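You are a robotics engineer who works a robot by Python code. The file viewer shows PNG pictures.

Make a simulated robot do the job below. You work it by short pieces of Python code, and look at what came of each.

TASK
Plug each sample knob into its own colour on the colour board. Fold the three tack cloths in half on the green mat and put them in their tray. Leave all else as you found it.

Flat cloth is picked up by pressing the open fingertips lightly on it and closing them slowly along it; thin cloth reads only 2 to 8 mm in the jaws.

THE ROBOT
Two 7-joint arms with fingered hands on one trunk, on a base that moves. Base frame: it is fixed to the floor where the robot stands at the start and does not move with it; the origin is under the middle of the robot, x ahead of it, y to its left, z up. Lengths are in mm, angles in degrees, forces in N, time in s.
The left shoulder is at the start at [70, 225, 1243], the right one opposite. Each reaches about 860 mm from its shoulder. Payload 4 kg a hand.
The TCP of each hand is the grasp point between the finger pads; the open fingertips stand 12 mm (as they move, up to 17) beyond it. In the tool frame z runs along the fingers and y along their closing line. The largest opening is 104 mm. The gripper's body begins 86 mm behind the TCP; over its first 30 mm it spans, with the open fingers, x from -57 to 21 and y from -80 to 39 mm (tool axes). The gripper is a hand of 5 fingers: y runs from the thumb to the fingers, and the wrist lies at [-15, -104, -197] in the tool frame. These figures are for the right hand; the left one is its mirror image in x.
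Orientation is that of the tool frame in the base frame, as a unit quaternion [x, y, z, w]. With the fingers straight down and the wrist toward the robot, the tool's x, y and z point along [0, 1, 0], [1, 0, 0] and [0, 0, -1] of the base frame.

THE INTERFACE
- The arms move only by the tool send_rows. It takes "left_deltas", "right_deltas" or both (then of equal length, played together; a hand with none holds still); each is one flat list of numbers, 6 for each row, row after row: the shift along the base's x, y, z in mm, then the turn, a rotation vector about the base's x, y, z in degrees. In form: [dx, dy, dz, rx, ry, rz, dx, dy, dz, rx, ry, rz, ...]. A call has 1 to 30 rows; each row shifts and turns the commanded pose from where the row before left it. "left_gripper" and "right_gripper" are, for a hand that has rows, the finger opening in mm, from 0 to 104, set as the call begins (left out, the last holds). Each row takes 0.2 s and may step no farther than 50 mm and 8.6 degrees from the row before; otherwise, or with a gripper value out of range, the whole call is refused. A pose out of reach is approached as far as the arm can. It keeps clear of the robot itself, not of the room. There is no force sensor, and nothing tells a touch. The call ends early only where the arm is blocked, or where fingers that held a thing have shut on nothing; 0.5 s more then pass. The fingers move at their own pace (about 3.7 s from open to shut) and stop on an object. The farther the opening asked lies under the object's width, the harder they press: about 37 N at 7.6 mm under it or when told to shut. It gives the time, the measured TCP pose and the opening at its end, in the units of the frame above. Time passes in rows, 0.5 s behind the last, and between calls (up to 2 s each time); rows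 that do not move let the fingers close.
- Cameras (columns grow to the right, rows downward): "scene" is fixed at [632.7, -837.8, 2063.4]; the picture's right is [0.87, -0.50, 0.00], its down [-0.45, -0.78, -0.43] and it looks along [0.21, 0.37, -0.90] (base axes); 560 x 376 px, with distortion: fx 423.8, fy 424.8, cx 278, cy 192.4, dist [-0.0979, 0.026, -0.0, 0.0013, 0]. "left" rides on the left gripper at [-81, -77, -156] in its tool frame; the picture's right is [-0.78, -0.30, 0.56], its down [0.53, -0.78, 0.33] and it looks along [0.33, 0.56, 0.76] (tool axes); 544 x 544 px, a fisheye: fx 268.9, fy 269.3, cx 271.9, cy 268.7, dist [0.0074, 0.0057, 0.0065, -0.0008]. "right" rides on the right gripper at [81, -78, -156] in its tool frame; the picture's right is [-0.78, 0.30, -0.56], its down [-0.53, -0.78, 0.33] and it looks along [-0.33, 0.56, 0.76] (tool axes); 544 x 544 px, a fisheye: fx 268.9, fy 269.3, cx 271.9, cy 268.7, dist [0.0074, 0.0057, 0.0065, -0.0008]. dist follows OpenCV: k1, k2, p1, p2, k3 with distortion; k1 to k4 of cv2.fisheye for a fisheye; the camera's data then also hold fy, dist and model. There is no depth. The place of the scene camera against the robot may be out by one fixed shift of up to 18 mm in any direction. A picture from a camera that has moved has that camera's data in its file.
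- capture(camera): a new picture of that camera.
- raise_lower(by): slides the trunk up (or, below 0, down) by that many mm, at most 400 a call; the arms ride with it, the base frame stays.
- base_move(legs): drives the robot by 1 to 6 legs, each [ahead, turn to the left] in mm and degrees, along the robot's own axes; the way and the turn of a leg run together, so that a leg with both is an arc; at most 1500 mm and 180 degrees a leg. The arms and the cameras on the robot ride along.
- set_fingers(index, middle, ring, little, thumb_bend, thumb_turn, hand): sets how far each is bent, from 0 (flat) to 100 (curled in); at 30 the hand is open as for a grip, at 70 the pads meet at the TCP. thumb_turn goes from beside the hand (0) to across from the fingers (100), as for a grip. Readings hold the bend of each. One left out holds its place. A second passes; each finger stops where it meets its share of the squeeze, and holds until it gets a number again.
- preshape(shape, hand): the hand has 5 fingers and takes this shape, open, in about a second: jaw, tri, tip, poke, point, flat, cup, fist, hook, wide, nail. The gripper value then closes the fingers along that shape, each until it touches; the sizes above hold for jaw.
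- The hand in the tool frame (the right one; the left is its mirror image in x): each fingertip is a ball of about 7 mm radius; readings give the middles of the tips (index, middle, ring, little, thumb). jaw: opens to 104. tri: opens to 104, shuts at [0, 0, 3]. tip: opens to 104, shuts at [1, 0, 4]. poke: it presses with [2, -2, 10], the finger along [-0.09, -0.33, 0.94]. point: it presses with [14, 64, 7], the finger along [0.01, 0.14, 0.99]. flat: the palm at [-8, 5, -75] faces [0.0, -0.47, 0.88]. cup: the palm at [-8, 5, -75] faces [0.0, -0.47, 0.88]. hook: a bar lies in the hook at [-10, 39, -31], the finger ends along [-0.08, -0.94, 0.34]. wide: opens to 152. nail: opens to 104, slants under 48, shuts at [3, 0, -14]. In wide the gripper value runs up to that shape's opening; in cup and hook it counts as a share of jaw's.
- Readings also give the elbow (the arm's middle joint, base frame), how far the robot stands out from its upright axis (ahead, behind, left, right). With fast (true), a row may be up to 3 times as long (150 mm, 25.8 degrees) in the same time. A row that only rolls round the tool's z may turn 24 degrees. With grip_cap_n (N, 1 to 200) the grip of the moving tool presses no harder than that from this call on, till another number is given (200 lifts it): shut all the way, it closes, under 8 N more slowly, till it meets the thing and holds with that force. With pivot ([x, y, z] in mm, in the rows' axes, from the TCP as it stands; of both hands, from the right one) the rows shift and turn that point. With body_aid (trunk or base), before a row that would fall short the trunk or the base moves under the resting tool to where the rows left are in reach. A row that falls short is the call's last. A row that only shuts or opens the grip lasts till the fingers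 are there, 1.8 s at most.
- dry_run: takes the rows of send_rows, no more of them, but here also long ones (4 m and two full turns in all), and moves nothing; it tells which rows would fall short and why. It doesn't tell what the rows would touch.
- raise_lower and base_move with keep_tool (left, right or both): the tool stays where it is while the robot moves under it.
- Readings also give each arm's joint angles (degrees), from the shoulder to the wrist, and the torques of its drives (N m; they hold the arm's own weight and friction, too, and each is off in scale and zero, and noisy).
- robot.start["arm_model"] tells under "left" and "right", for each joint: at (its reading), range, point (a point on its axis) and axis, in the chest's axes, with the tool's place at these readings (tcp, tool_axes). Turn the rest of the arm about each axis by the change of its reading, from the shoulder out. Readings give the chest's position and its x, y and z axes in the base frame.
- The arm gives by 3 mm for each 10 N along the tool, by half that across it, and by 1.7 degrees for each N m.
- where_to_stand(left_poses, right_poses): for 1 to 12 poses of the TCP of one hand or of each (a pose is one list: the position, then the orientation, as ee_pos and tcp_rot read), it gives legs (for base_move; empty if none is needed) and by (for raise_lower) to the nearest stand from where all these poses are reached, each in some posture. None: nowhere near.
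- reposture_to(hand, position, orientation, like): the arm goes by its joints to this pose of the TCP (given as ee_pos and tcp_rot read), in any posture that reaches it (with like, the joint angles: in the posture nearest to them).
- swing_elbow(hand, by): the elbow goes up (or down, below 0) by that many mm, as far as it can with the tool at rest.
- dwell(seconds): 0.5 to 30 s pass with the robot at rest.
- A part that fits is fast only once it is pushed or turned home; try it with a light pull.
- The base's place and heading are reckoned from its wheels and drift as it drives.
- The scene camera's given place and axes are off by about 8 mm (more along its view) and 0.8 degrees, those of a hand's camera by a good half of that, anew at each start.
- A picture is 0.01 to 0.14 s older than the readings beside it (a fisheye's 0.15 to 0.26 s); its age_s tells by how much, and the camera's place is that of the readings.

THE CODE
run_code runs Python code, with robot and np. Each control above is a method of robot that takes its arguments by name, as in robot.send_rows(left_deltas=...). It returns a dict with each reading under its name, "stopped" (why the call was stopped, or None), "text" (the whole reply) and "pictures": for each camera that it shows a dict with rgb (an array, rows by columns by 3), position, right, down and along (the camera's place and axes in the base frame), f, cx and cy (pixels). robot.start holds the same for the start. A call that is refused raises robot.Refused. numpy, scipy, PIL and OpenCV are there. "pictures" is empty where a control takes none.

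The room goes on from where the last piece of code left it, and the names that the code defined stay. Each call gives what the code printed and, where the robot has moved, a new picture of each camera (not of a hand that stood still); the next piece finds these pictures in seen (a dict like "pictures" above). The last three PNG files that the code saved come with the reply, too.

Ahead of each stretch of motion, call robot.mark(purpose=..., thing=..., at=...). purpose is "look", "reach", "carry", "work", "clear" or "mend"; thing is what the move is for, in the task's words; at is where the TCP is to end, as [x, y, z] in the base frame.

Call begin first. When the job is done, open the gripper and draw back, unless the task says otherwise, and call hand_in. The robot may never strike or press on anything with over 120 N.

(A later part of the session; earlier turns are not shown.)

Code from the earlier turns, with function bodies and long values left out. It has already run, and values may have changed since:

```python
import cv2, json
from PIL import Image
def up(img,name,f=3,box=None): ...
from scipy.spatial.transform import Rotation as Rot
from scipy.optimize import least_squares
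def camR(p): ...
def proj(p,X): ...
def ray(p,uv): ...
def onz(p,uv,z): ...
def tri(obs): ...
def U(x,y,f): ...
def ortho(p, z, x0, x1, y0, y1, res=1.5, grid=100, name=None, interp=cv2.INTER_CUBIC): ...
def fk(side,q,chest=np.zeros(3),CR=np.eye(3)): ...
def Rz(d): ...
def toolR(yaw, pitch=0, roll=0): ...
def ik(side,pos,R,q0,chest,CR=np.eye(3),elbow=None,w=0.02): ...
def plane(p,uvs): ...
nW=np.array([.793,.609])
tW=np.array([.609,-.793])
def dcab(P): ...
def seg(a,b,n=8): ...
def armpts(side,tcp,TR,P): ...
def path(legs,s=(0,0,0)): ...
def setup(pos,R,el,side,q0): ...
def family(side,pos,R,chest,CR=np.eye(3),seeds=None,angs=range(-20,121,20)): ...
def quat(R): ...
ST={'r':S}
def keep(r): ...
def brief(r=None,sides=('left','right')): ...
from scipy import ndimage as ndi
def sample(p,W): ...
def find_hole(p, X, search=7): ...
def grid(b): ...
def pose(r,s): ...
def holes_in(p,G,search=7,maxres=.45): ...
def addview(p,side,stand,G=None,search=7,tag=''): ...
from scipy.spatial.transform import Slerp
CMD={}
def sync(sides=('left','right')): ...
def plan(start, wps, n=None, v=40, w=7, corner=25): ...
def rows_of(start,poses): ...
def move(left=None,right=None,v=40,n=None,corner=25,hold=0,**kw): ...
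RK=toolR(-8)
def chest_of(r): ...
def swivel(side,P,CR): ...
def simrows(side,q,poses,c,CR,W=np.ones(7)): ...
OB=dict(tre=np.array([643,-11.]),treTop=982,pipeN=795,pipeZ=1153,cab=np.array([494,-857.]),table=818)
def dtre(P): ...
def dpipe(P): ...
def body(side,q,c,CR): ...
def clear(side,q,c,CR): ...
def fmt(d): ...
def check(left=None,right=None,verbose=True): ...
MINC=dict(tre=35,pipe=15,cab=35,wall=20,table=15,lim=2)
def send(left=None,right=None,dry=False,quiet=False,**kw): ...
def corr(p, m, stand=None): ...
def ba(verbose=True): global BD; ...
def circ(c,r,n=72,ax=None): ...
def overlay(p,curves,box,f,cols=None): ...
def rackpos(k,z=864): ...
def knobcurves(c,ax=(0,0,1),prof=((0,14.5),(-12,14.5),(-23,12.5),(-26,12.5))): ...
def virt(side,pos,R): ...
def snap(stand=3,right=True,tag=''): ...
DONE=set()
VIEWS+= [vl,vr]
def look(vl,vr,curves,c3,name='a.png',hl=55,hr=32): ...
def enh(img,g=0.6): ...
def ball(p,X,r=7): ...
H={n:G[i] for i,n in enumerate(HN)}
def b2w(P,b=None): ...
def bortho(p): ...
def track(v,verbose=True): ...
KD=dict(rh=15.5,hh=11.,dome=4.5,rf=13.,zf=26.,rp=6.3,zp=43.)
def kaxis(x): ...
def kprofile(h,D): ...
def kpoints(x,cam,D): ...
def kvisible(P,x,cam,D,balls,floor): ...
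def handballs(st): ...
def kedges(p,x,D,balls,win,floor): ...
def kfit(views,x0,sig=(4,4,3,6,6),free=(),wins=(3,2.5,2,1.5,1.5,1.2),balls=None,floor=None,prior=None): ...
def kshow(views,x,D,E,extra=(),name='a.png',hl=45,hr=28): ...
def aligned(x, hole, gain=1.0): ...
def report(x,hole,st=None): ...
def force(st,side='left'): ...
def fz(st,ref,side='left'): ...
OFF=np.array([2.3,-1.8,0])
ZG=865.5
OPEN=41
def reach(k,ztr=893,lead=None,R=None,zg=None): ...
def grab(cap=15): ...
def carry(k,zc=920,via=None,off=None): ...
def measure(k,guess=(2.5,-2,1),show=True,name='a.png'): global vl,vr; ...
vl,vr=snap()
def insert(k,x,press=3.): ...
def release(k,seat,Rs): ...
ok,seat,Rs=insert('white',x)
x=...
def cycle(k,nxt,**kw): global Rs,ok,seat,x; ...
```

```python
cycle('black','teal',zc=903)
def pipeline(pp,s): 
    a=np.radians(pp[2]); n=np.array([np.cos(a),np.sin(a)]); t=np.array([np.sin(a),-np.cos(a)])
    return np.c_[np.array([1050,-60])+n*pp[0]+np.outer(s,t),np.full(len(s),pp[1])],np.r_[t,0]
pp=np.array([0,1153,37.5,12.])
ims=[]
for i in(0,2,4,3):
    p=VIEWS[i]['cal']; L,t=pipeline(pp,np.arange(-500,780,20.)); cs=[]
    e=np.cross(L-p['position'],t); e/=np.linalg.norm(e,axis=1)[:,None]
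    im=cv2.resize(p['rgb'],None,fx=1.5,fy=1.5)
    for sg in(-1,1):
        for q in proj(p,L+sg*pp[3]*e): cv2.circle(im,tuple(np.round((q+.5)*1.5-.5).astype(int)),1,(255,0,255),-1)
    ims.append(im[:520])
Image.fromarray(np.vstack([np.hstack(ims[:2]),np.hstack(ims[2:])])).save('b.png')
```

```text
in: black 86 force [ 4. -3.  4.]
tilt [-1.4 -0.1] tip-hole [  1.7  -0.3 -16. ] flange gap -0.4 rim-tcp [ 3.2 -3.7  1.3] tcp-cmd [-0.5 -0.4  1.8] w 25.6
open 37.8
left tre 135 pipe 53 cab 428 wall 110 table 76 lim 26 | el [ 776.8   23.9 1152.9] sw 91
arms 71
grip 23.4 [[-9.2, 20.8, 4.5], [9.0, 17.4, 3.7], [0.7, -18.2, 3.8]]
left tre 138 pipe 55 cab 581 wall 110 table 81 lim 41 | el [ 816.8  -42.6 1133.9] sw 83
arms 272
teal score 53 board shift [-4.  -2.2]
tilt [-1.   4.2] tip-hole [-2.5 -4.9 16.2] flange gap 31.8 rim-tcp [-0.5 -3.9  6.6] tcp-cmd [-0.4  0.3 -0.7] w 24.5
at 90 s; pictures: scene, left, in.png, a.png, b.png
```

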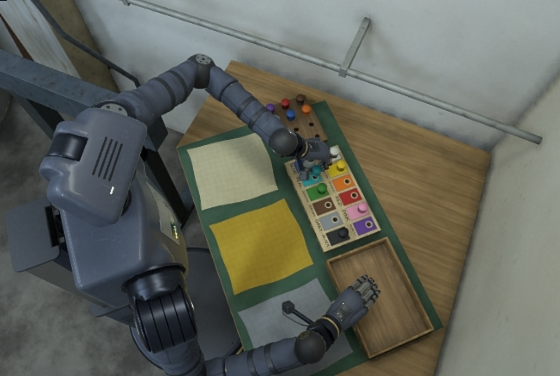

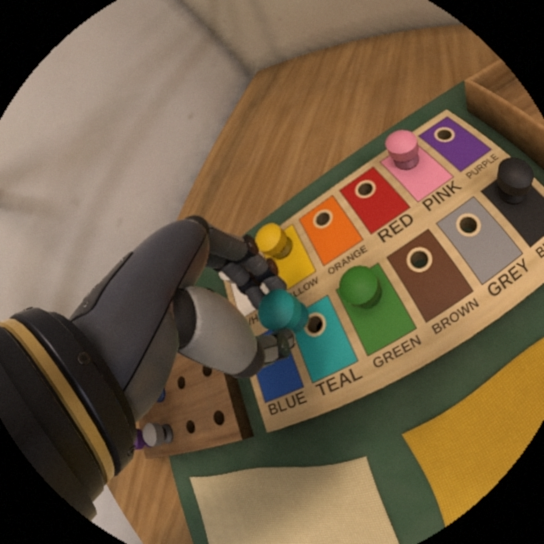

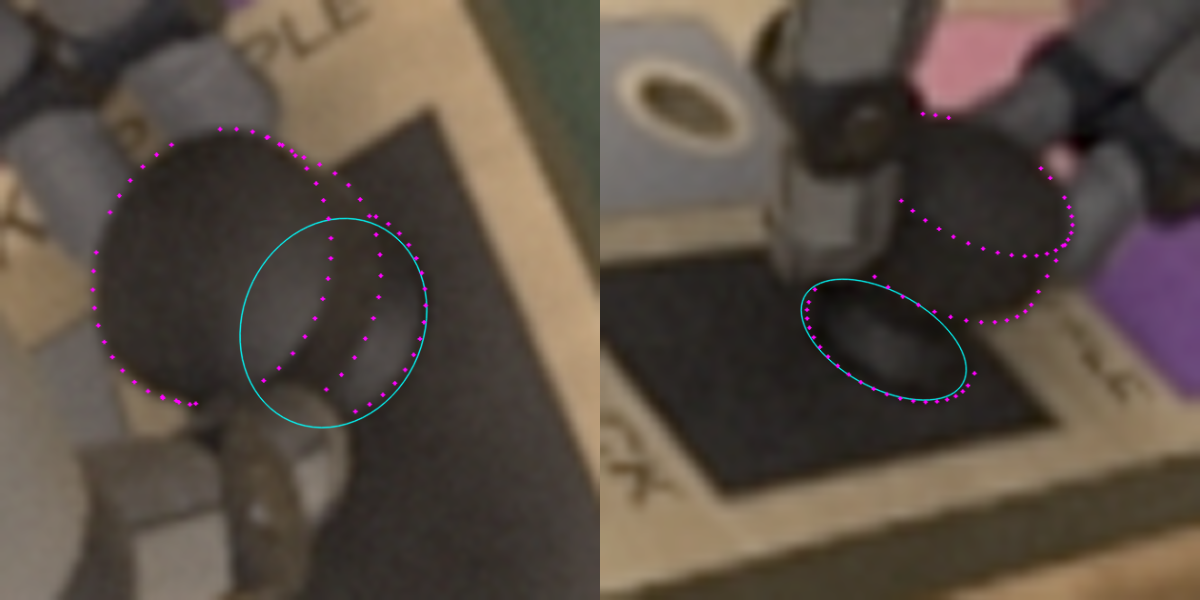

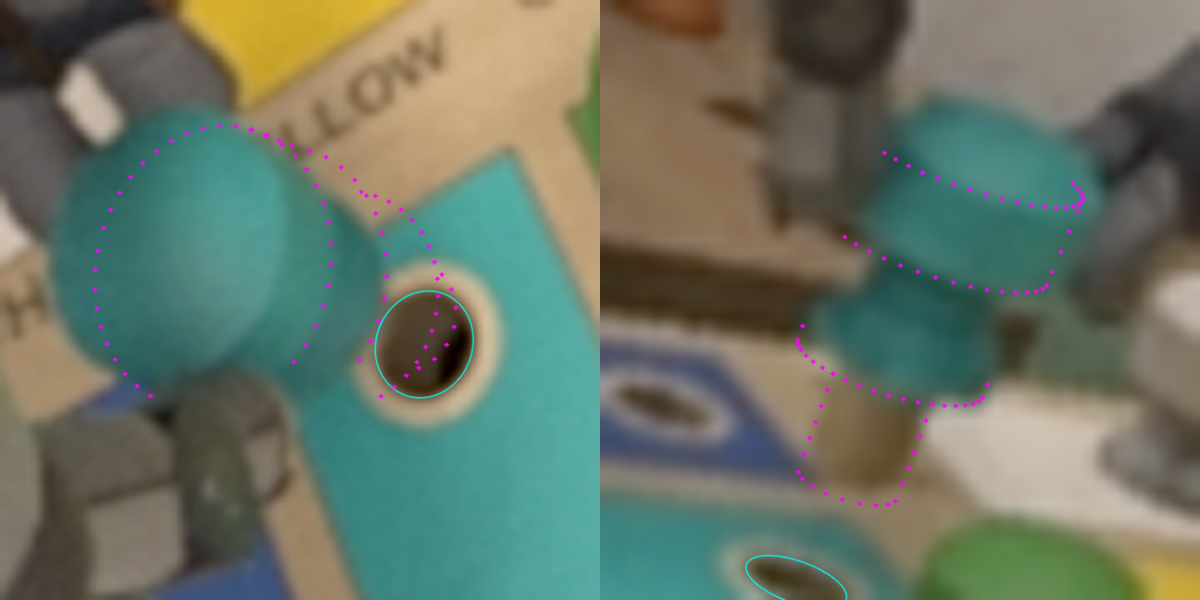

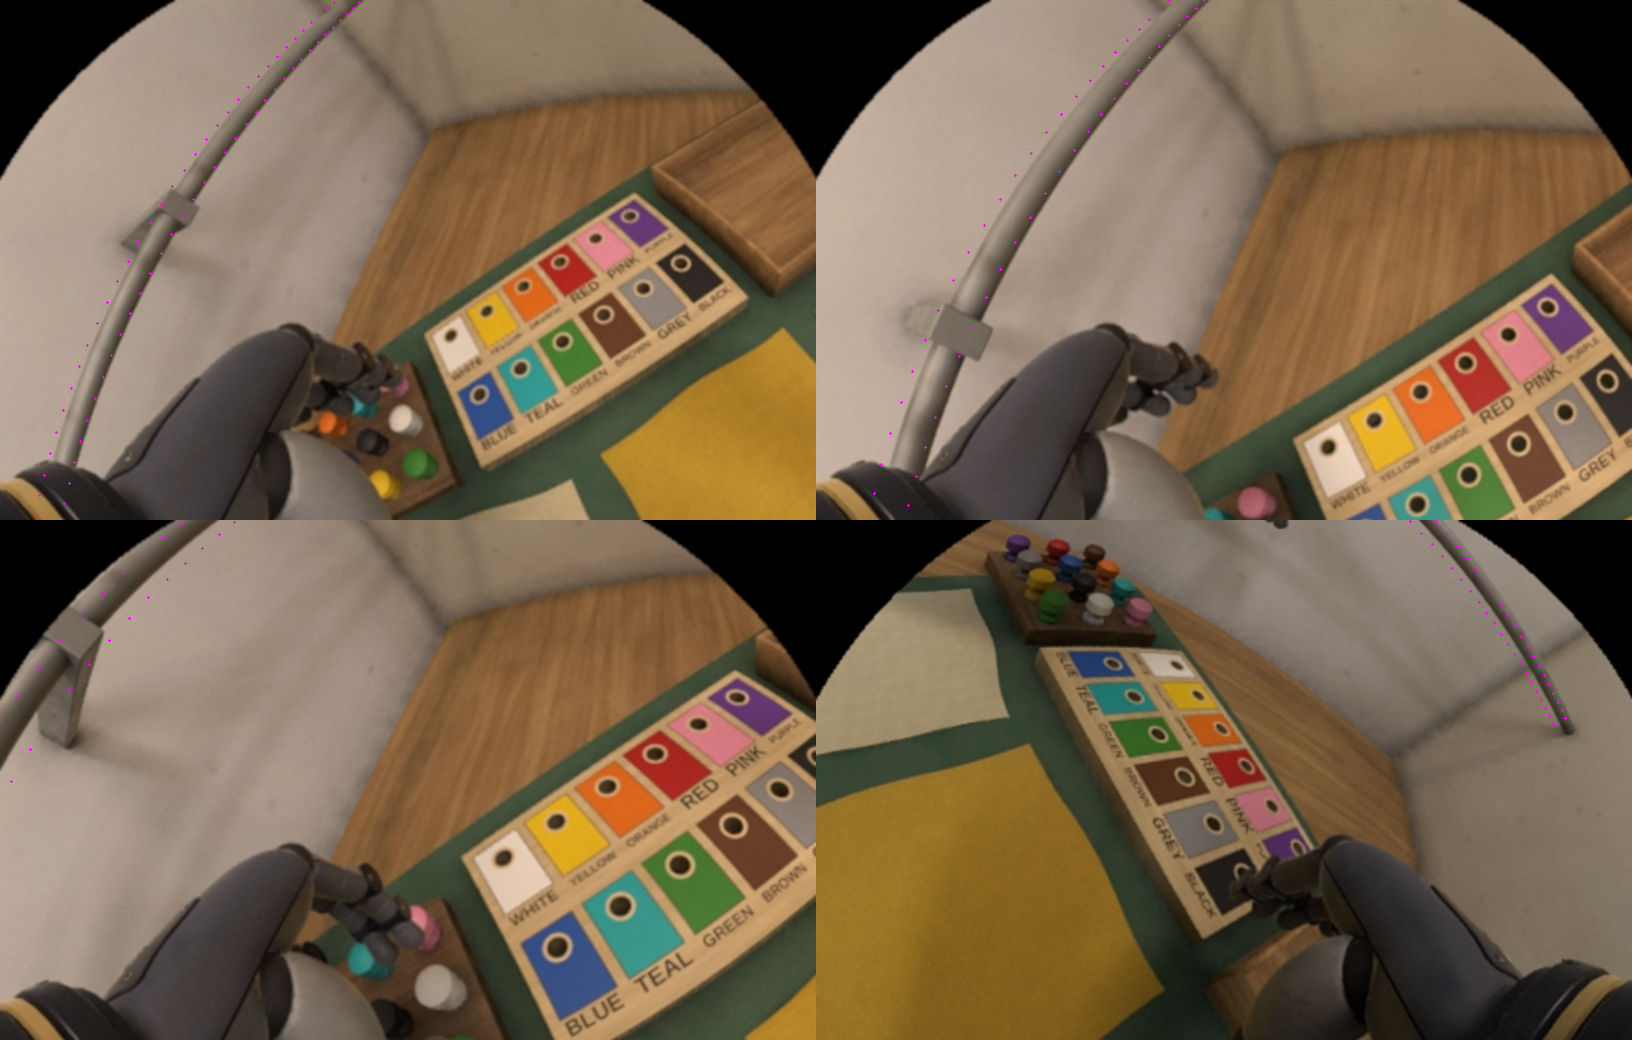

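```python
print(vl['p']['age_s'],vl['p']['position'],ST['r']['left_ee_pos'])
c_=robot.capture(camera='left'); print({k:v for k,v in c_.items() if k not in('pictures','text')}, c_['text'][:300], c_['pictures']['left']['position'])
x=measure('teal')
```

```text
0.2 [ 933.5 -430.7 1045.9] [1021.7, -360.9, 890.3]
{'stopped': None, 'taken': ''} taken [ 933.5 -430.7 1045.9]
teal score 53 board shift [-4.  -2.2]
tilt [-1.1  4.4] tip-hole [-2.5 -5.1 16.4] flange gap 31.9 rim-tcp [-0.5 -3.9  6.8] tcp-cmd [-0.4  0.3 -0.7] w 24.5
at 90 s; pictures: a.png
```

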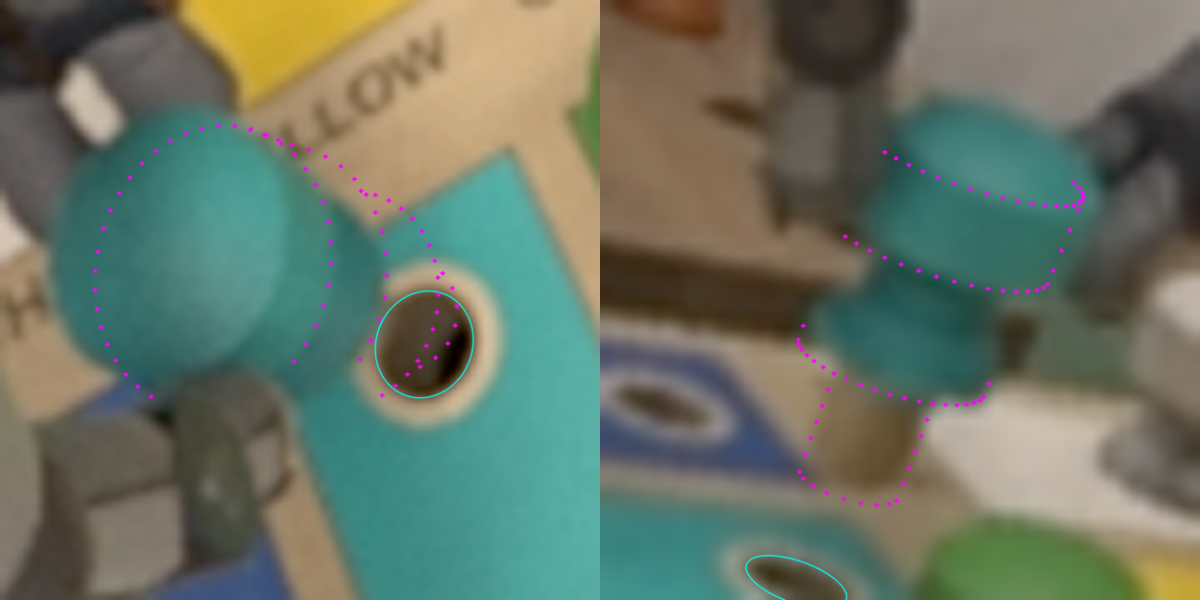

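```python
r=keep(robot.dwell(seconds=.5)); brief(sides=['left']); x=measure('teal')
# pipe fit from hand-picked centre points
def pipefit():
    global pp
    obs=[(0,[(78,430),(112,328),(152,240),(220,148),(280,70),(340,12)]),(2,[(1733-816,440),(945-816+816-816,0)][:0]+[(100,440),(124,368),(170,262),(240,160),(310,72),(370,10)]),(4,[(15,722-520),(110,597-520),(160,555-520)]),(3,[(1445-816,540-520),(1500-816,615-520),(1565-816,727-520)])]
    for it in range(6):
        res=[]
        for i in(0,2,4,3,1,5):
            p=VIEWS[i]['cal']; L,t=pipeline(pp,np.arange(-300,760,15.)); e=np.cross(L-p['position'],t); e/=np.linalg.norm(e,axis=1)[:,None]
            g=p['rgb'].astype(float).mean(2); s=np.arange(-30,30.1,.25)
            for l,ee in zip(L,e):
                uv=proj(p,l+np.outer(s,ee))
                if uv.min()<3 or uv.max()>540 or np.hypot(*(uv-272).T).max()>315 or uv[:,1].max()>(290 if i in(0,2,4) else 140): continue
                v=ndi.map_coordinates(g,[uv[:,1],uv[:,0]],order=1); d=ndi.gaussian_filter1d(v,2,order=1); w=int(round(2*pp[3]/.25))
                best=max(((-d[a]+d[b],a,b) for a in range(4,len(s)-w-16) for b in range(a+w-12,a+w+13,2)))
                if min(-d[best[1]],d[best[2]])>.5: res.append((p,ray(p,uv[best[1]])[0],ray(p,uv[best[2]])[0]))
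        def f(z):
            L,t=pipeline(z,np.array([0.])); o=[]
            for p,a,b in res:
                ds=[(L[0]-p['position'])@np.cross(r_,t)/np.linalg.norm(np.cross(r_,t)) for r_ in(a,b)]; o+=[(ds[0]+ds[1])/2,abs(ds[0]-ds[1])/2-z[3]]
            return np.array(o)
        s_=least_squares(f,pp,loss='cauchy'); pp=s_.x
        if it>=2: break
    print(pp,len(res),np.median(np.abs(s_.fun)))
pp=np.array([-12,1157,37.,10.]); pipefit()
```

```text
t 90.4 stopped None base [445.1, -407.8, -6.6] chest [446.6, -406.1, 1243.3]
  left [1021.8, -361.0, 890.3] [0.756, 0.655, 0.0, 0.0] w 24.5 el [815.0, -42.0, 1130.0] q [65.7, 36.3, -86.6, 102.4, 32.8, -70.1, 73.7]
teal score 109 board shift [-0.2  0. ]
tilt [-0.1 -0.9] tip-hole [ 0.8 -1.  11.2] flange gap 26.8 rim-tcp [ 3.3 -3.7  1.7] tcp-cmd [-0.3  0.2 -0.7] w 24.5
[ -34.1 1155.6   37.3   10.1] 119 0.23534709889149674
at 90 s; pictures: scene, a.png
```

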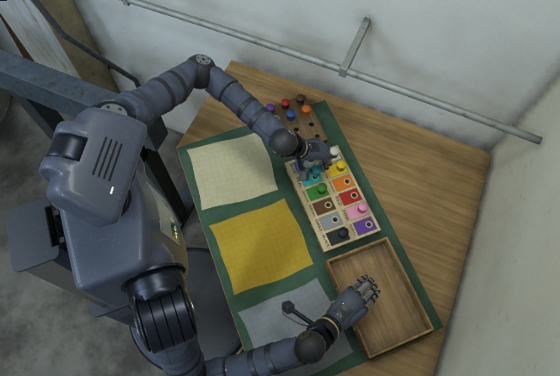

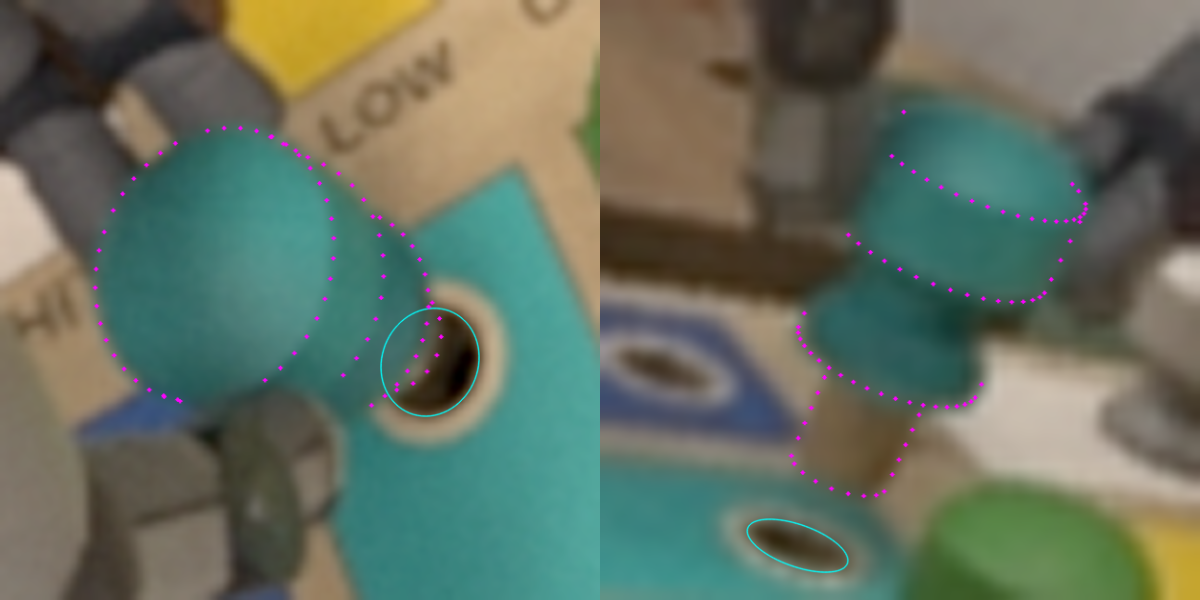

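```python
OB.update(pipeN=762,pipeZ=1155.6)
def dpipe(P): return np.hypot(P[:,:2]@nW-OB['pipeN'],P[:,2]-OB['pipeZ'])-10
for i,uvs in((2,[(309,103),(273,196),(231,293),(168,467)]),(4,[(299,70),(229,232),(137,464)]),(0,[(288,86),(222,228)])):
    W=onz(VIEWS[i]['cal'],uvs,814); print(W[:,:2]@nW, W[0,:2]@tW)
c,CR=chest_of(ST['r']); q0=ST['r']['left_joint angles']
for k in('grey','blue','orange','purple','red','brown'):
    o=[]
    for z in(865,886,893,905,922):
        q=simrows('left',q0,plan(CMD['left'],[(rackpos(k,z)-OFF,RK)],6),c,CR)[-1]; p,r_,P=body('left',q,c,CR); d=dpipe(p)-r_
        o.append((z,round(d.min()),int(d.argmin())))
    print(k,rackpos(k).round(),o,fmt(clear('left',q,c,CR)),P[3],P[5])
```

```text
[940.9 925.8 933.5 933.7] 1424.222923764711
[939.5 906.  930.3] 1423.781350373423
[941.3 927.7] 1436.4115652617918
grey [1013. -122.  864.] [(865, 71, 18), (886, 65, 20), (893, 63, 21), (905, 58, 22), (922, 49, 26)] tre 160 pipe 49 cab 608 wall 153 table 132 [ 682.7  105.5 1200.3] [ 909.2  -91.1 1119.3]
blue [1068. -130.  864.] [(865, 46, 19), (886, 36, 21), (893, 33, 21), (905, 26, 22), (922, 16, 23)] tre 157 pipe 16 cab 608 wall 113 table 132 [ 721.9   81.6 1189.5] [ 964.7  -98.9 1119.3]
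orange [1124. -138.  864.] [(865, 26, 19), (886, 13, 20), (893, 9, 21), (905, 1, 21), (922, -12, 22)] tre 154 pipe -12 cab 608 wall 74 table 132 [ 759.6   50.5 1181.1] [1020.3 -106.8 1119.3]
purple [1020.  -73.  864.] [(865, 50, 20), (886, 40, 21), (893, 36, 22), (905, 29, 23), (922, 19, 23)] tre 165 pipe 19 cab 608 wall 117 table 132 [ 663.5  115.  1209.5] [ 916.2  -41.6 1119.3]
red [1075.  -81.  864.] [(865, 27, 19), (886, 15, 21), (893, 10, 21), (905, 3, 22), (922, -10, 23)] tre 162 pipe -10 cab 608 wall 78 table 132 [ 706.4   92.5 1196.6] [ 971.7  -49.4 1119.3]
brown [1131.  -88.  864.] [(865, 10, 19), (886, -3, 19), (893, -8, 20), (905, -16, 20), (922, -28, 21)] tre 156 pipe -28 cab 608 wall 38 table 132 [ 748.    61.6 1185.9] [1027.3  -57.2 1119.3]
at 90 s; pictures: none, as the robot has not moved
```

```python
def clear(side,q,c,CR):
    p,r,P=body(side,q,c,CR)
    return dict(tre=(dtre(p)-r).min(),pipe=(dpipe(p)-r).min(),cab=(dcab(p)-r).min(),wall=min((938-p[:,:2]@nW-r).min(),(1420-p[:,:2]@tW-r).min()),table=(p[:36,2]-r[:36]).min()-OB['table'])
for k in('blue','purple','red','orange','brown'):
  for yaw,pit in((-8,0),(15,0),(37,0),(37,5),(50,4)):
    o=[]
    for z in(865,886,893,905,922):
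        q=simrows('left',q0,plan(CMD['left'],[(rackpos(k,z)-OFF,toolR(yaw,pit))],6),c,CR)[-1]; p,r_,P=body('left',q,c,CR); d=dpipe(p)-r_
        o.append((z,round(d.min())))
    print(k,yaw,pit,o,fmt(clear('left',q,c,CR)),P[3],q.round())
```

```text
blue -8 0 [(865, 46), (886, 36), (893, 33), (905, 26), (922, 16)] tre 157 pipe 16 cab 608 wall 89 table 132 [ 721.9   81.6 1189.5] [ 69.  65. -85.  98.  54. -48.  45.]
blue 15 0 [(865, 63), (886, 56), (893, 54), (905, 48), (922, 37)] tre 146 pipe 37 cab 608 wall 85 table 132 [ 737.8   67.2 1176.1] [ 67.  61. -82. 101.  41. -65.  73.]
blue 37 0 [(865, 67), (886, 64), (893, 63), (905, 57), (922, 46)] tre 137 pipe 46 cab 608 wall 88 table 132 [ 761.1   43.3 1161.8] [ 66.  55. -79.  98.  38. -83.  92.]
blue 37 5 [(865, 69), (886, 65), (893, 64), (905, 63), (922, 61)] tre 133 pipe 61 cab 608 wall 93 table 133 [ 759.8   43.  1157.7] [ 65.  55. -80. 101.  31. -84.  95.]
blue 50 4 [(865, 71), (886, 66), (893, 65), (905, 63), (922, 59)] tre 132 pipe 59 cab 608 wall 98 table 133 [ 776.2   23.2 1149.5] [ 65.  50. -78.  96.  33. -94. 103.]
purple -8 0 [(865, 50), (886, 40), (893, 36), (905, 29), (922, 19)] tre 165 pipe 19 cab 608 wall 93 table 132 [ 663.5  115.  1209.5] [ 67.  77. -86. 105.  56. -43.  41.]
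purple 15 0 [(865, 68), (886, 60), (893, 58), (905, 51), (922, 40)] tre 159 pipe 40 cab 608 wall 88 table 132 [ 679.7  106.5 1197.5] [ 64.  74. -83. 109.  41. -60.  72.]
purple 37 0 [(865, 75), (886, 69), (893, 67), (905, 60), (922, 49)] tre 148 pipe 49 cab 608 wall 92 table 132 [ 706.3   89.6 1181.6] [ 63.  68. -80. 108.  38. -78.  92.]
purple 37 5 [(865, 78), (886, 77), (893, 77), (905, 76), (922, 63)] tre 145 pipe 63 cab 608 wall 97 table 133 [ 705.1   89.5 1178.2] [ 62.  67. -81. 111.  31. -80.  96.]
purple 50 4 [(865, 74), (886, 72), (893, 72), (905, 71), (922, 62)] tre 137 pipe 62 cab 608 wall 101 table 133 [ 724.7   74.3 1167.6] [ 62.  63. -79. 107.  34. -90. 105.]
red -8 0 [(865, 27), (886, 15), (893, 10), (905, 3), (922, -10)] tre 162 pipe -10 cab 608 wall 54 table 132 [ 706.4   92.5 1196.6] [ 70.  69. -85.  93.  61. -43.  35.]
red 15 0 [(865, 44), (886, 33), (893, 29), (905, 21), (922, 10)] tre 152 pipe 10 cab 608 wall 49 table 132 [ 719.3   82.4 1185. ] [ 67.  65. -82.  97.  45. -59.  66.]
red 37 0 [(865, 53), (886, 42), (893, 38), (905, 31), (922, 19)] tre 142 pipe 19 cab 608 wall 53 table 132 [ 742.3   62.5 1171.4] [ 66.  60. -79.  96.  39. -77.  87.]
red 37 5 [(865, 65), (886, 58), (893, 55), (905, 49), (922, 37)] tre 139 pipe 37 cab 608 wall 57 table 133 [ 739.8   63.5 1168.1] [ 65.  60. -80.  98.  33. -78.  91.]
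red 50 4 [(865, 65), (886, 56), (893, 53), (905, 46), (922, 34)] tre 134 pipe 34 cab 608 wall 62 table 133 [ 757.7   45.7 1159.8] [ 65.  55. -78.  95.  34. -88.  99.]
orange -8 0 [(865, 26), (886, 13), (893, 9), (905, 1), (922, -12)] tre 154 pipe -12 cab 608 wall 50 table 132 [ 759.6   50.5 1181.1] [ 71.  57. -84.  84.  59. -47.  37.]
orange 15 0 [(865, 43), (886, 31), (893, 27), (905, 19), (922, 7)] tre 147 pipe 7 cab 608 wall 46 table 132 [ 771.8   35.5 1169.6] [ 69.  53. -81.  87.  44. -63.  66.]
orange 37 0 [(865, 53), (886, 41), (893, 36), (905, 28), (922, 17)] tre 146 pipe 17 cab 608 wall 49 table 132 [ 791.5    9.1 1158.4] [ 68.  47. -79.  84.  39. -79.  86.]
orange 37 5 [(865, 66), (886, 57), (893, 53), (905, 46), (922, 34)] tre 142 pipe 34 cab 608 wall 54 table 133 [ 789.1   10.4 1154.2] [ 67.  47. -80.  87.  33. -80.  90.]
orange 50 4 [(865, 67), (886, 56), (893, 52), (905, 44), (922, 32)] tre 147 pipe 32 cab 608 wall 58 table 133 [ 803.8  -12.1 1148.8] [ 67.  42. -78.  82.  33. -89.  98.]
brown -8 0 [(865, 10), (886, -3), (893, -8), (905, -16), (922, -28)] tre 156 pipe -28 cab 608 wall 14 table 132 [ 748.    61.6 1185.9] [ 71.  60. -84.  79.  66. -44.  27.]
brown 15 0 [(865, 25), (886, 11), (893, 7), (905, -2), (922, -15)] tre 149 pipe -15 cab 608 wall 10 table 132 [ 757.8   50.8 1176.1] [ 69.  57. -81.  83.  48. -58.  60.]
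brown 37 0 [(865, 34), (886, 20), (893, 15), (905, 6), (922, -8)] tre 145 pipe -8 cab 608 wall 14 table 132 [ 777.4   28.1 1165.2] [ 68.  51. -79.  81.  41. -74.  81.]
brown 37 5 [(865, 47), (886, 35), (893, 31), (905, 22), (922, 10)] tre 141 pipe 10 cab 608 wall 18 table 133 [ 773.8   30.6 1161.5] [ 67.  52. -80.  85.  34. -74.  86.]
brown 50 4 [(865, 47), (886, 34), (893, 29), (905, 20), (922, 6)] tre 143 pipe 6 cab 608 wall 23 table 133 [ 790.1    9.8 1155.8] [ 68.  47. -78.  80.  35. -84.  94.]
at 90 s; pictures: none, as the robot has not moved
```

```python
OFF0=np.array([2.8,-2.0,0])
def offs(yaw): return Rz(yaw+8)@OFF0
def reach(k,yaw=-8,pit=0,ztr=891):
    R=toolR(yaw,pit); p0=CMD['left'][0]; g=rackpos(k,ZG+pit*.1)-offs(yaw)
    robot.mark(purpose='reach',thing=f'{k} sample knob',at=g.round().tolist())
    ps=plan(CMD['left'],[(np.r_[p0[:2],887],None)],2)
    d=g[:2]-p0[:2]; mid=np.r_[p0[:2]+d*.2,899]; Rm=Slerp([0,1],Rot.from_matrix([CMD['left'][1],R]))
    ps=ps+plan(ps[-1],[(mid,Rm(.1).as_matrix()),(np.r_[p0[:2]+d*.85,ztr+2],Rm(.95).as_matrix()),(np.r_[g[:2],ztr],R)],v=38,corner=12)
    ps=ps+[(np.r_[g[:2],z],R) for z in(884,873,g[2])]
    return send(left=ps,lg=OPEN)
def carry(k,zc=922,pit=0,low=0,dry=False):
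    p0,R=CMD['left']; tgt=np.r_[(H[k]-np.array([3,-3,0]))[:2],891]; RT=toolR(-8,pit)
    if not dry: robot.mark(purpose='carry',thing=f'{k} sample knob',at=np.r_[tgt[:2],865].round().tolist())
    ps=[(p0+[0,0,h],R) for h in(5,14,23)]
    d=tgt[:2]-p0[:2]; u=d/np.linalg.norm(d); Rm=Slerp([0,1],Rot.from_matrix([R,RT]))
    wp=[(np.r_[p0[:2]+u*10,zc],R)] if not low else [(np.r_[p0[:2]+u*low,895],R),(np.r_[p0[:2]+u*(low+65),zc],Rm(.25).as_matrix())]
    ps+=plan(ps[-1],wp+[(np.r_[tgt[:2]-u*6,zc],RT),(tgt,RT)],v=36,corner=12)
    return send(left=ps+[ps[-1]]*2,dry=dry)
def cycle(k,nxt,yaw=-8,pit=0,**kw):
    global x,ok,seat,Rs
    ok,seat,Rs=insert(k,x)
    if ok and release(k,seat,Rs) and nxt:
        reach(nxt,yaw,pit); r=grab()
        if r['left_gripper_width']<16: print('grip?'); return
        carry(nxt,pit=pit,**kw); x=measure(nxt,guess=(3,-3.3,1.3))
cycle('teal','grey',zc=922,low=30)
```

```text
in: teal 100 force [-1.  2.  7.]
tilt [-0.2  0.1] tip-hole [  0.6  -0.2 -15.5] flange gap 0.1 rim-tcp [ 3.4 -3.7  2.2] tcp-cmd [0.1 0.1 1.9] w 24.8
open 36.7
left tre 134 pipe 60 cab 583 wall 129 table 76 lim 34 | el [ 692.6   97.4 1182.6] sw 99
arms 274
grip 25.6 [[-9.5, 19.7, 3.7], [10.0, 17.5, 1.8], [0.5, -17.9, 1.9]]
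left tre 136 pipe 58 cab 466 wall 129 table 80 lim 30 | el [ 847.1 -180.4 1116.3] sw 77
arms 124
grey score 94 board shift [-0.9  0.1]
tilt [-0.5 -0.5] tip-hole [-0.6  0.1 11.4] flange gap 26.9 rim-tcp [ 2.9 -3.2  1.6] tcp-cmd [-0.9  0.  -0.4] w 24.5
at 102 s; pictures: scene, left, in.png, a.png
```

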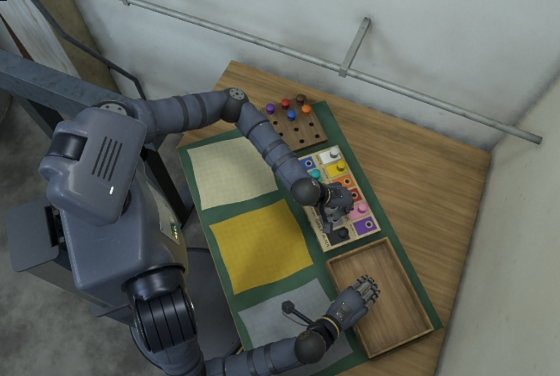

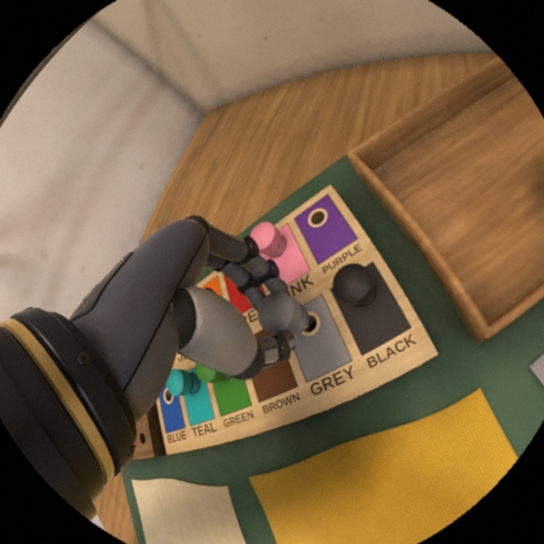

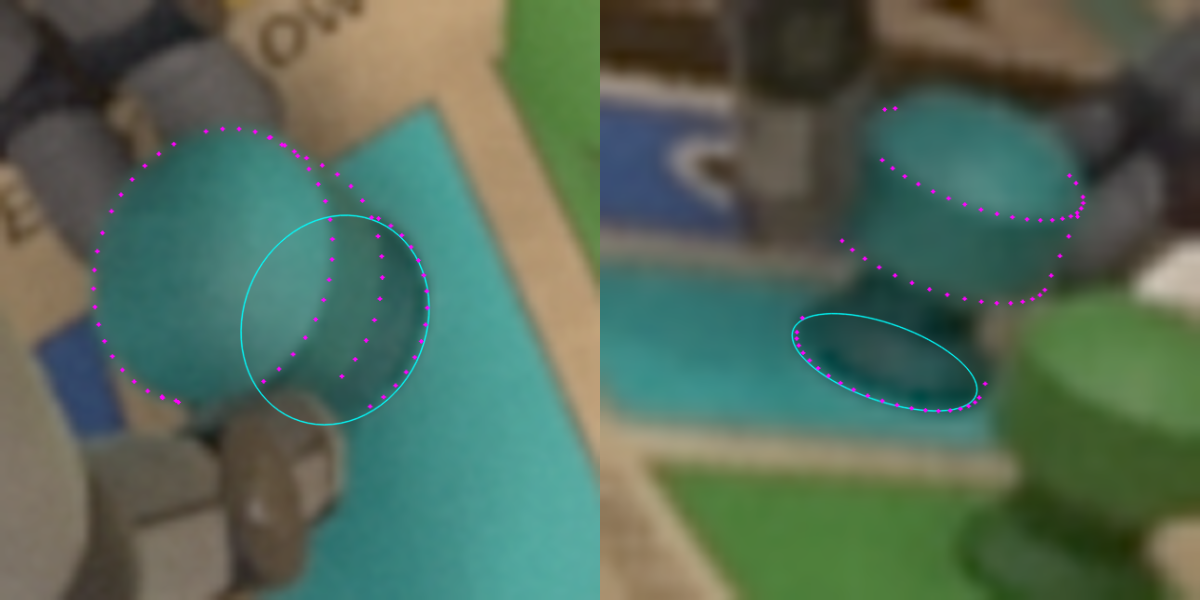

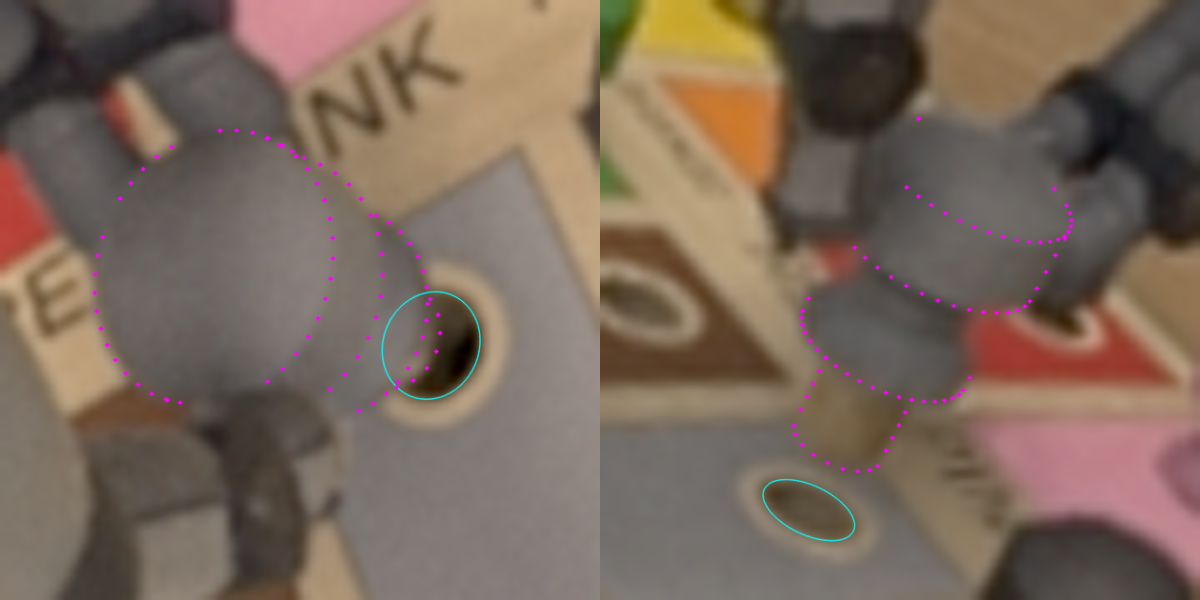

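```python
cycle('grey','blue',yaw=-8,pit=5,zc=900,low=30)
```

```text
in: grey 92 force [-2.  2.  6.]
tilt [0.4 0.5] tip-hole [ -0.4  -0.3 -15.5] flange gap 0.1 rim-tcp [ 2.3 -2.5  1.5] tcp-cmd [-0.4 -0.6  2.8] w 24.1
open 36.4
left tre 136 pipe 46 cab 469 wall 93 table 77 lim 34 | el [ 720.4   78.5 1173. ] sw 98
arms 121
grip 22.3 [[-8.8, 19.1, 4.6], [9.1, 16.1, 2.7], [0.7, -20.5, 3.2]]
left tre 127 pipe 48 cab 608 wall 93 table 82 lim 36 | el [ 787.2    2.7 1135.4] sw 85
arms 323
blue score 101 board shift [-0.   0.4]
tilt [-2.1 -2. ] tip-hole [-0.4 -0.  10.5] flange gap 26.0 rim-tcp [ 1.7 -4.2  0.8] tcp-cmd [-0.6 -0.3 -0.5] w 22.7
at 113 s; pictures: scene, left, in.png, a.png
```

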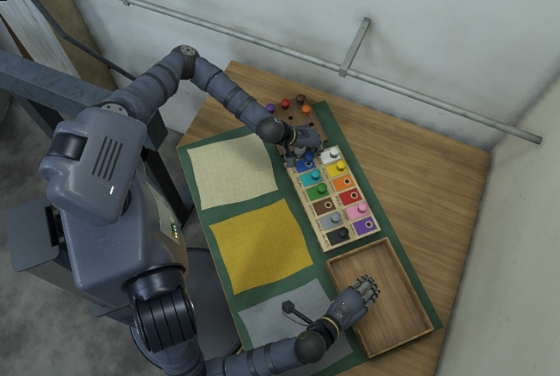

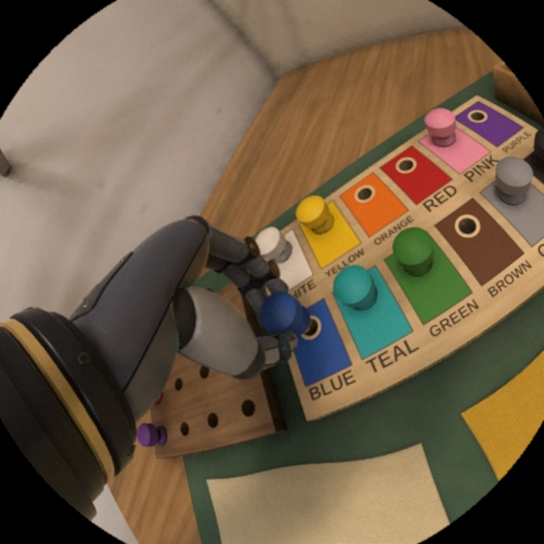

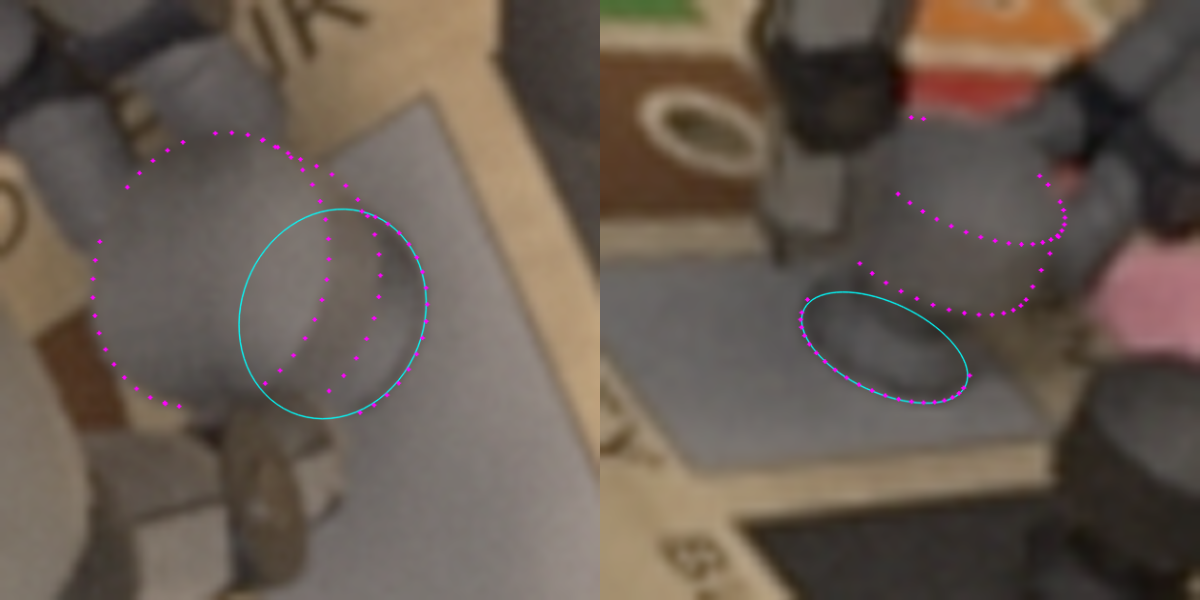

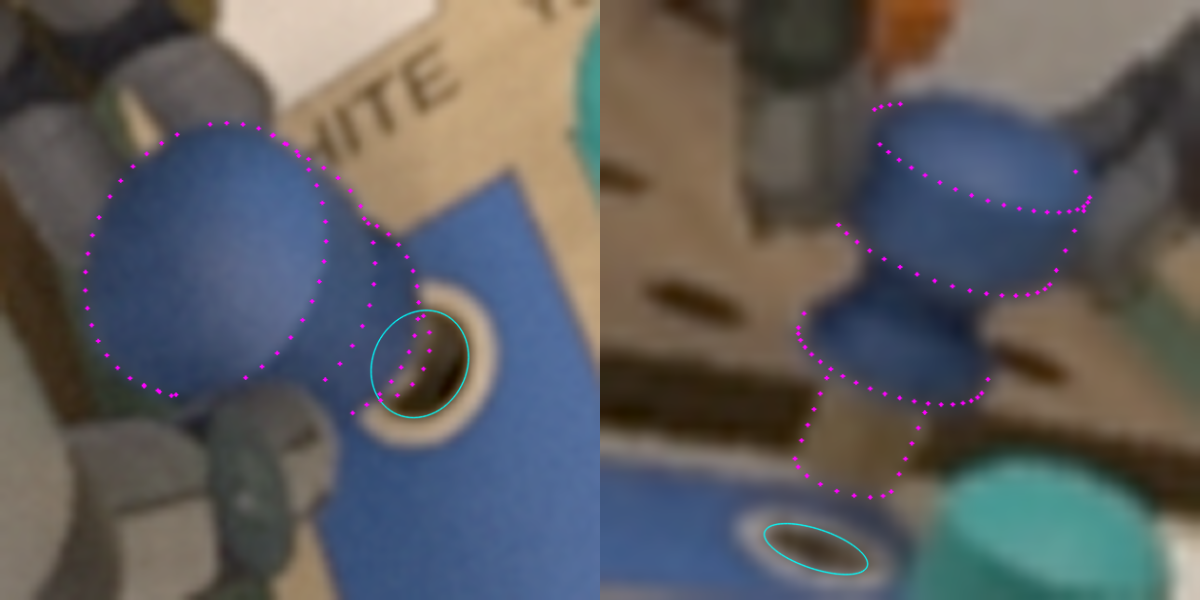

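```python
cycle('blue','purple',yaw=-8,pit=5,zc=922,low=60)
```

```text
in: blue 99 force [-1.  1.  5.]
tilt [-0.1 -0.2] tip-hole [  0.6   0.4 -15.6] flange gap -0.0 rim-tcp [ 2.  -3.9  1.4] tcp-cmd [-0.4 -0.3  1.9] w 22.7
open 36.4
left tre 127 pipe 51 cab 608 wall 96 table 77 lim 34 | el [ 667.2  111.4 1195.3] sw 104
arms 330
grip 23.4 [[-9.5, 18.9, 3.7], [8.9, 16.4, 2.7], [0.6, -18.5, 3.4]]
left tre 132 pipe 52 cab 482 wall 96 table 82 lim 20 | el [ 840.7 -265.7 1123.1] sw 75
arms 77
purple score 99 board shift [-0.5 -0. ]
tilt [-1.1 -0.9] tip-hole [-0.7  0.5 11.7] flange gap 27.3 rim-tcp [ 2.7 -3.   1.7] tcp-cmd [-1.1 -0.1 -0.2] w 20.9
at 125 s; pictures: scene, left, in.png, a.png
```

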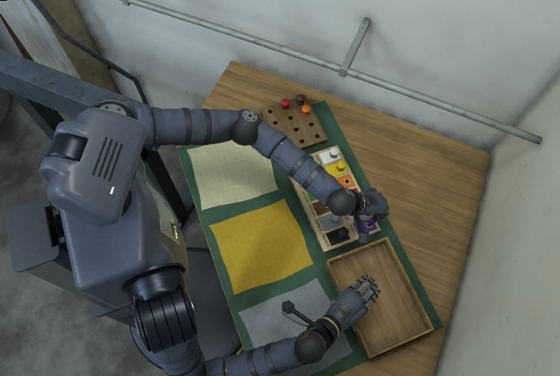

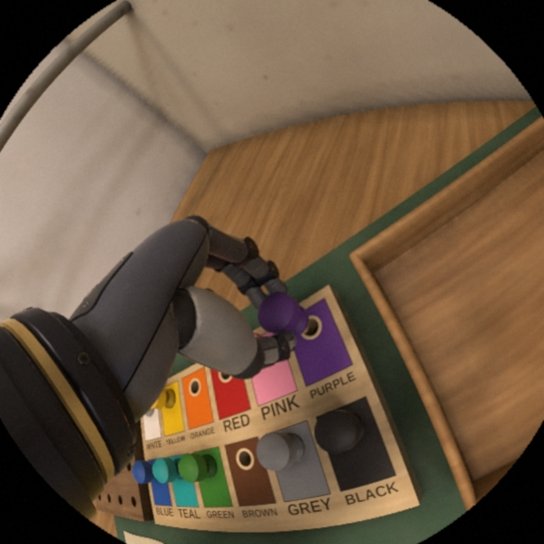

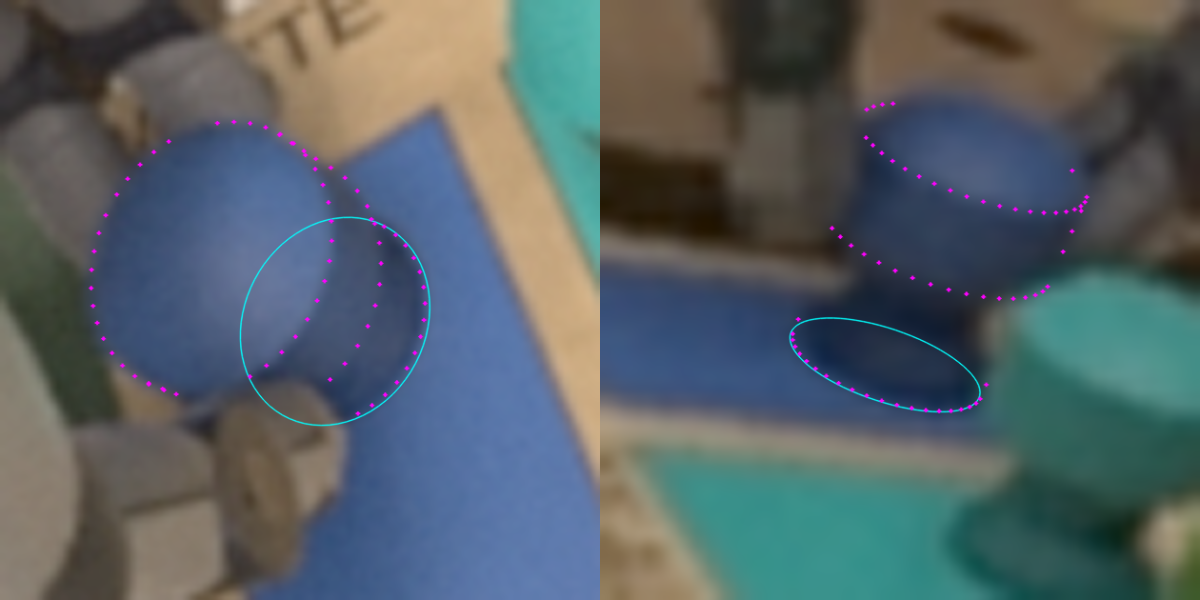

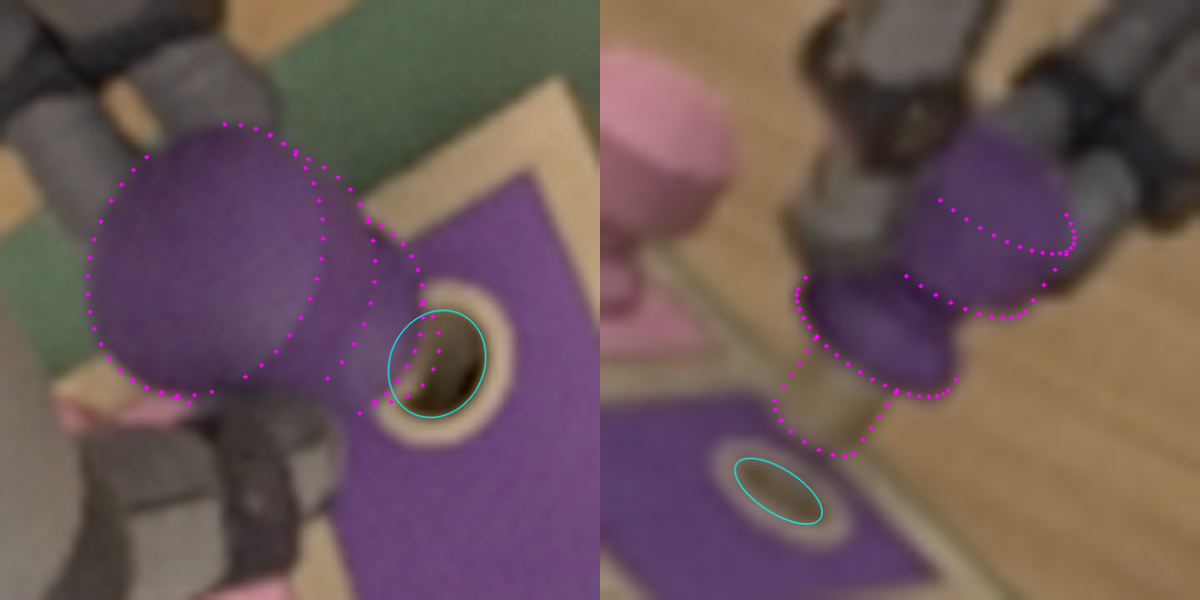

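```python
MINC.update(pipe=24,wall=12)
cycle('purple','orange',yaw=18,pit=6,zc=922,low=55)
```

```text
in: purple 84 force [-2.  2.  8.]
tilt [-0.3  0.8] tip-hole [  0.3  -1.5 -15.2] flange gap 0.4 rim-tcp [ 2.9 -3.4  2.1] tcp-cmd [-1.3 -0.6  2.8] w 21.6
open 34.9
left tre 125 pipe 49 cab 487 wall 52 table 77 lim 19 | el [ 769.6   27.7 1144.7] sw 91
arms 76
grip 23.4 [[-9.0, 19.3, 4.0], [9.0, 18.3, 3.1], [0.0, -17.9, 2.2]]
left tre 128 pipe 49 cab 591 wall 52 table 82 lim 45 | el [ 844.4 -118.8 1130. ] sw 82
arms 221
orange score 89 board shift [-1.   0.4]
tilt [-1.5 -1.3] tip-hole [ 1.   1.6 11.4] flange gap 27.0 rim-tcp [ 4.3 -2.4  1.8] tcp-cmd [-1.4  0.1 -0.6] w 23.8
at 137 s; pictures: scene, left, in.png, a.png
```

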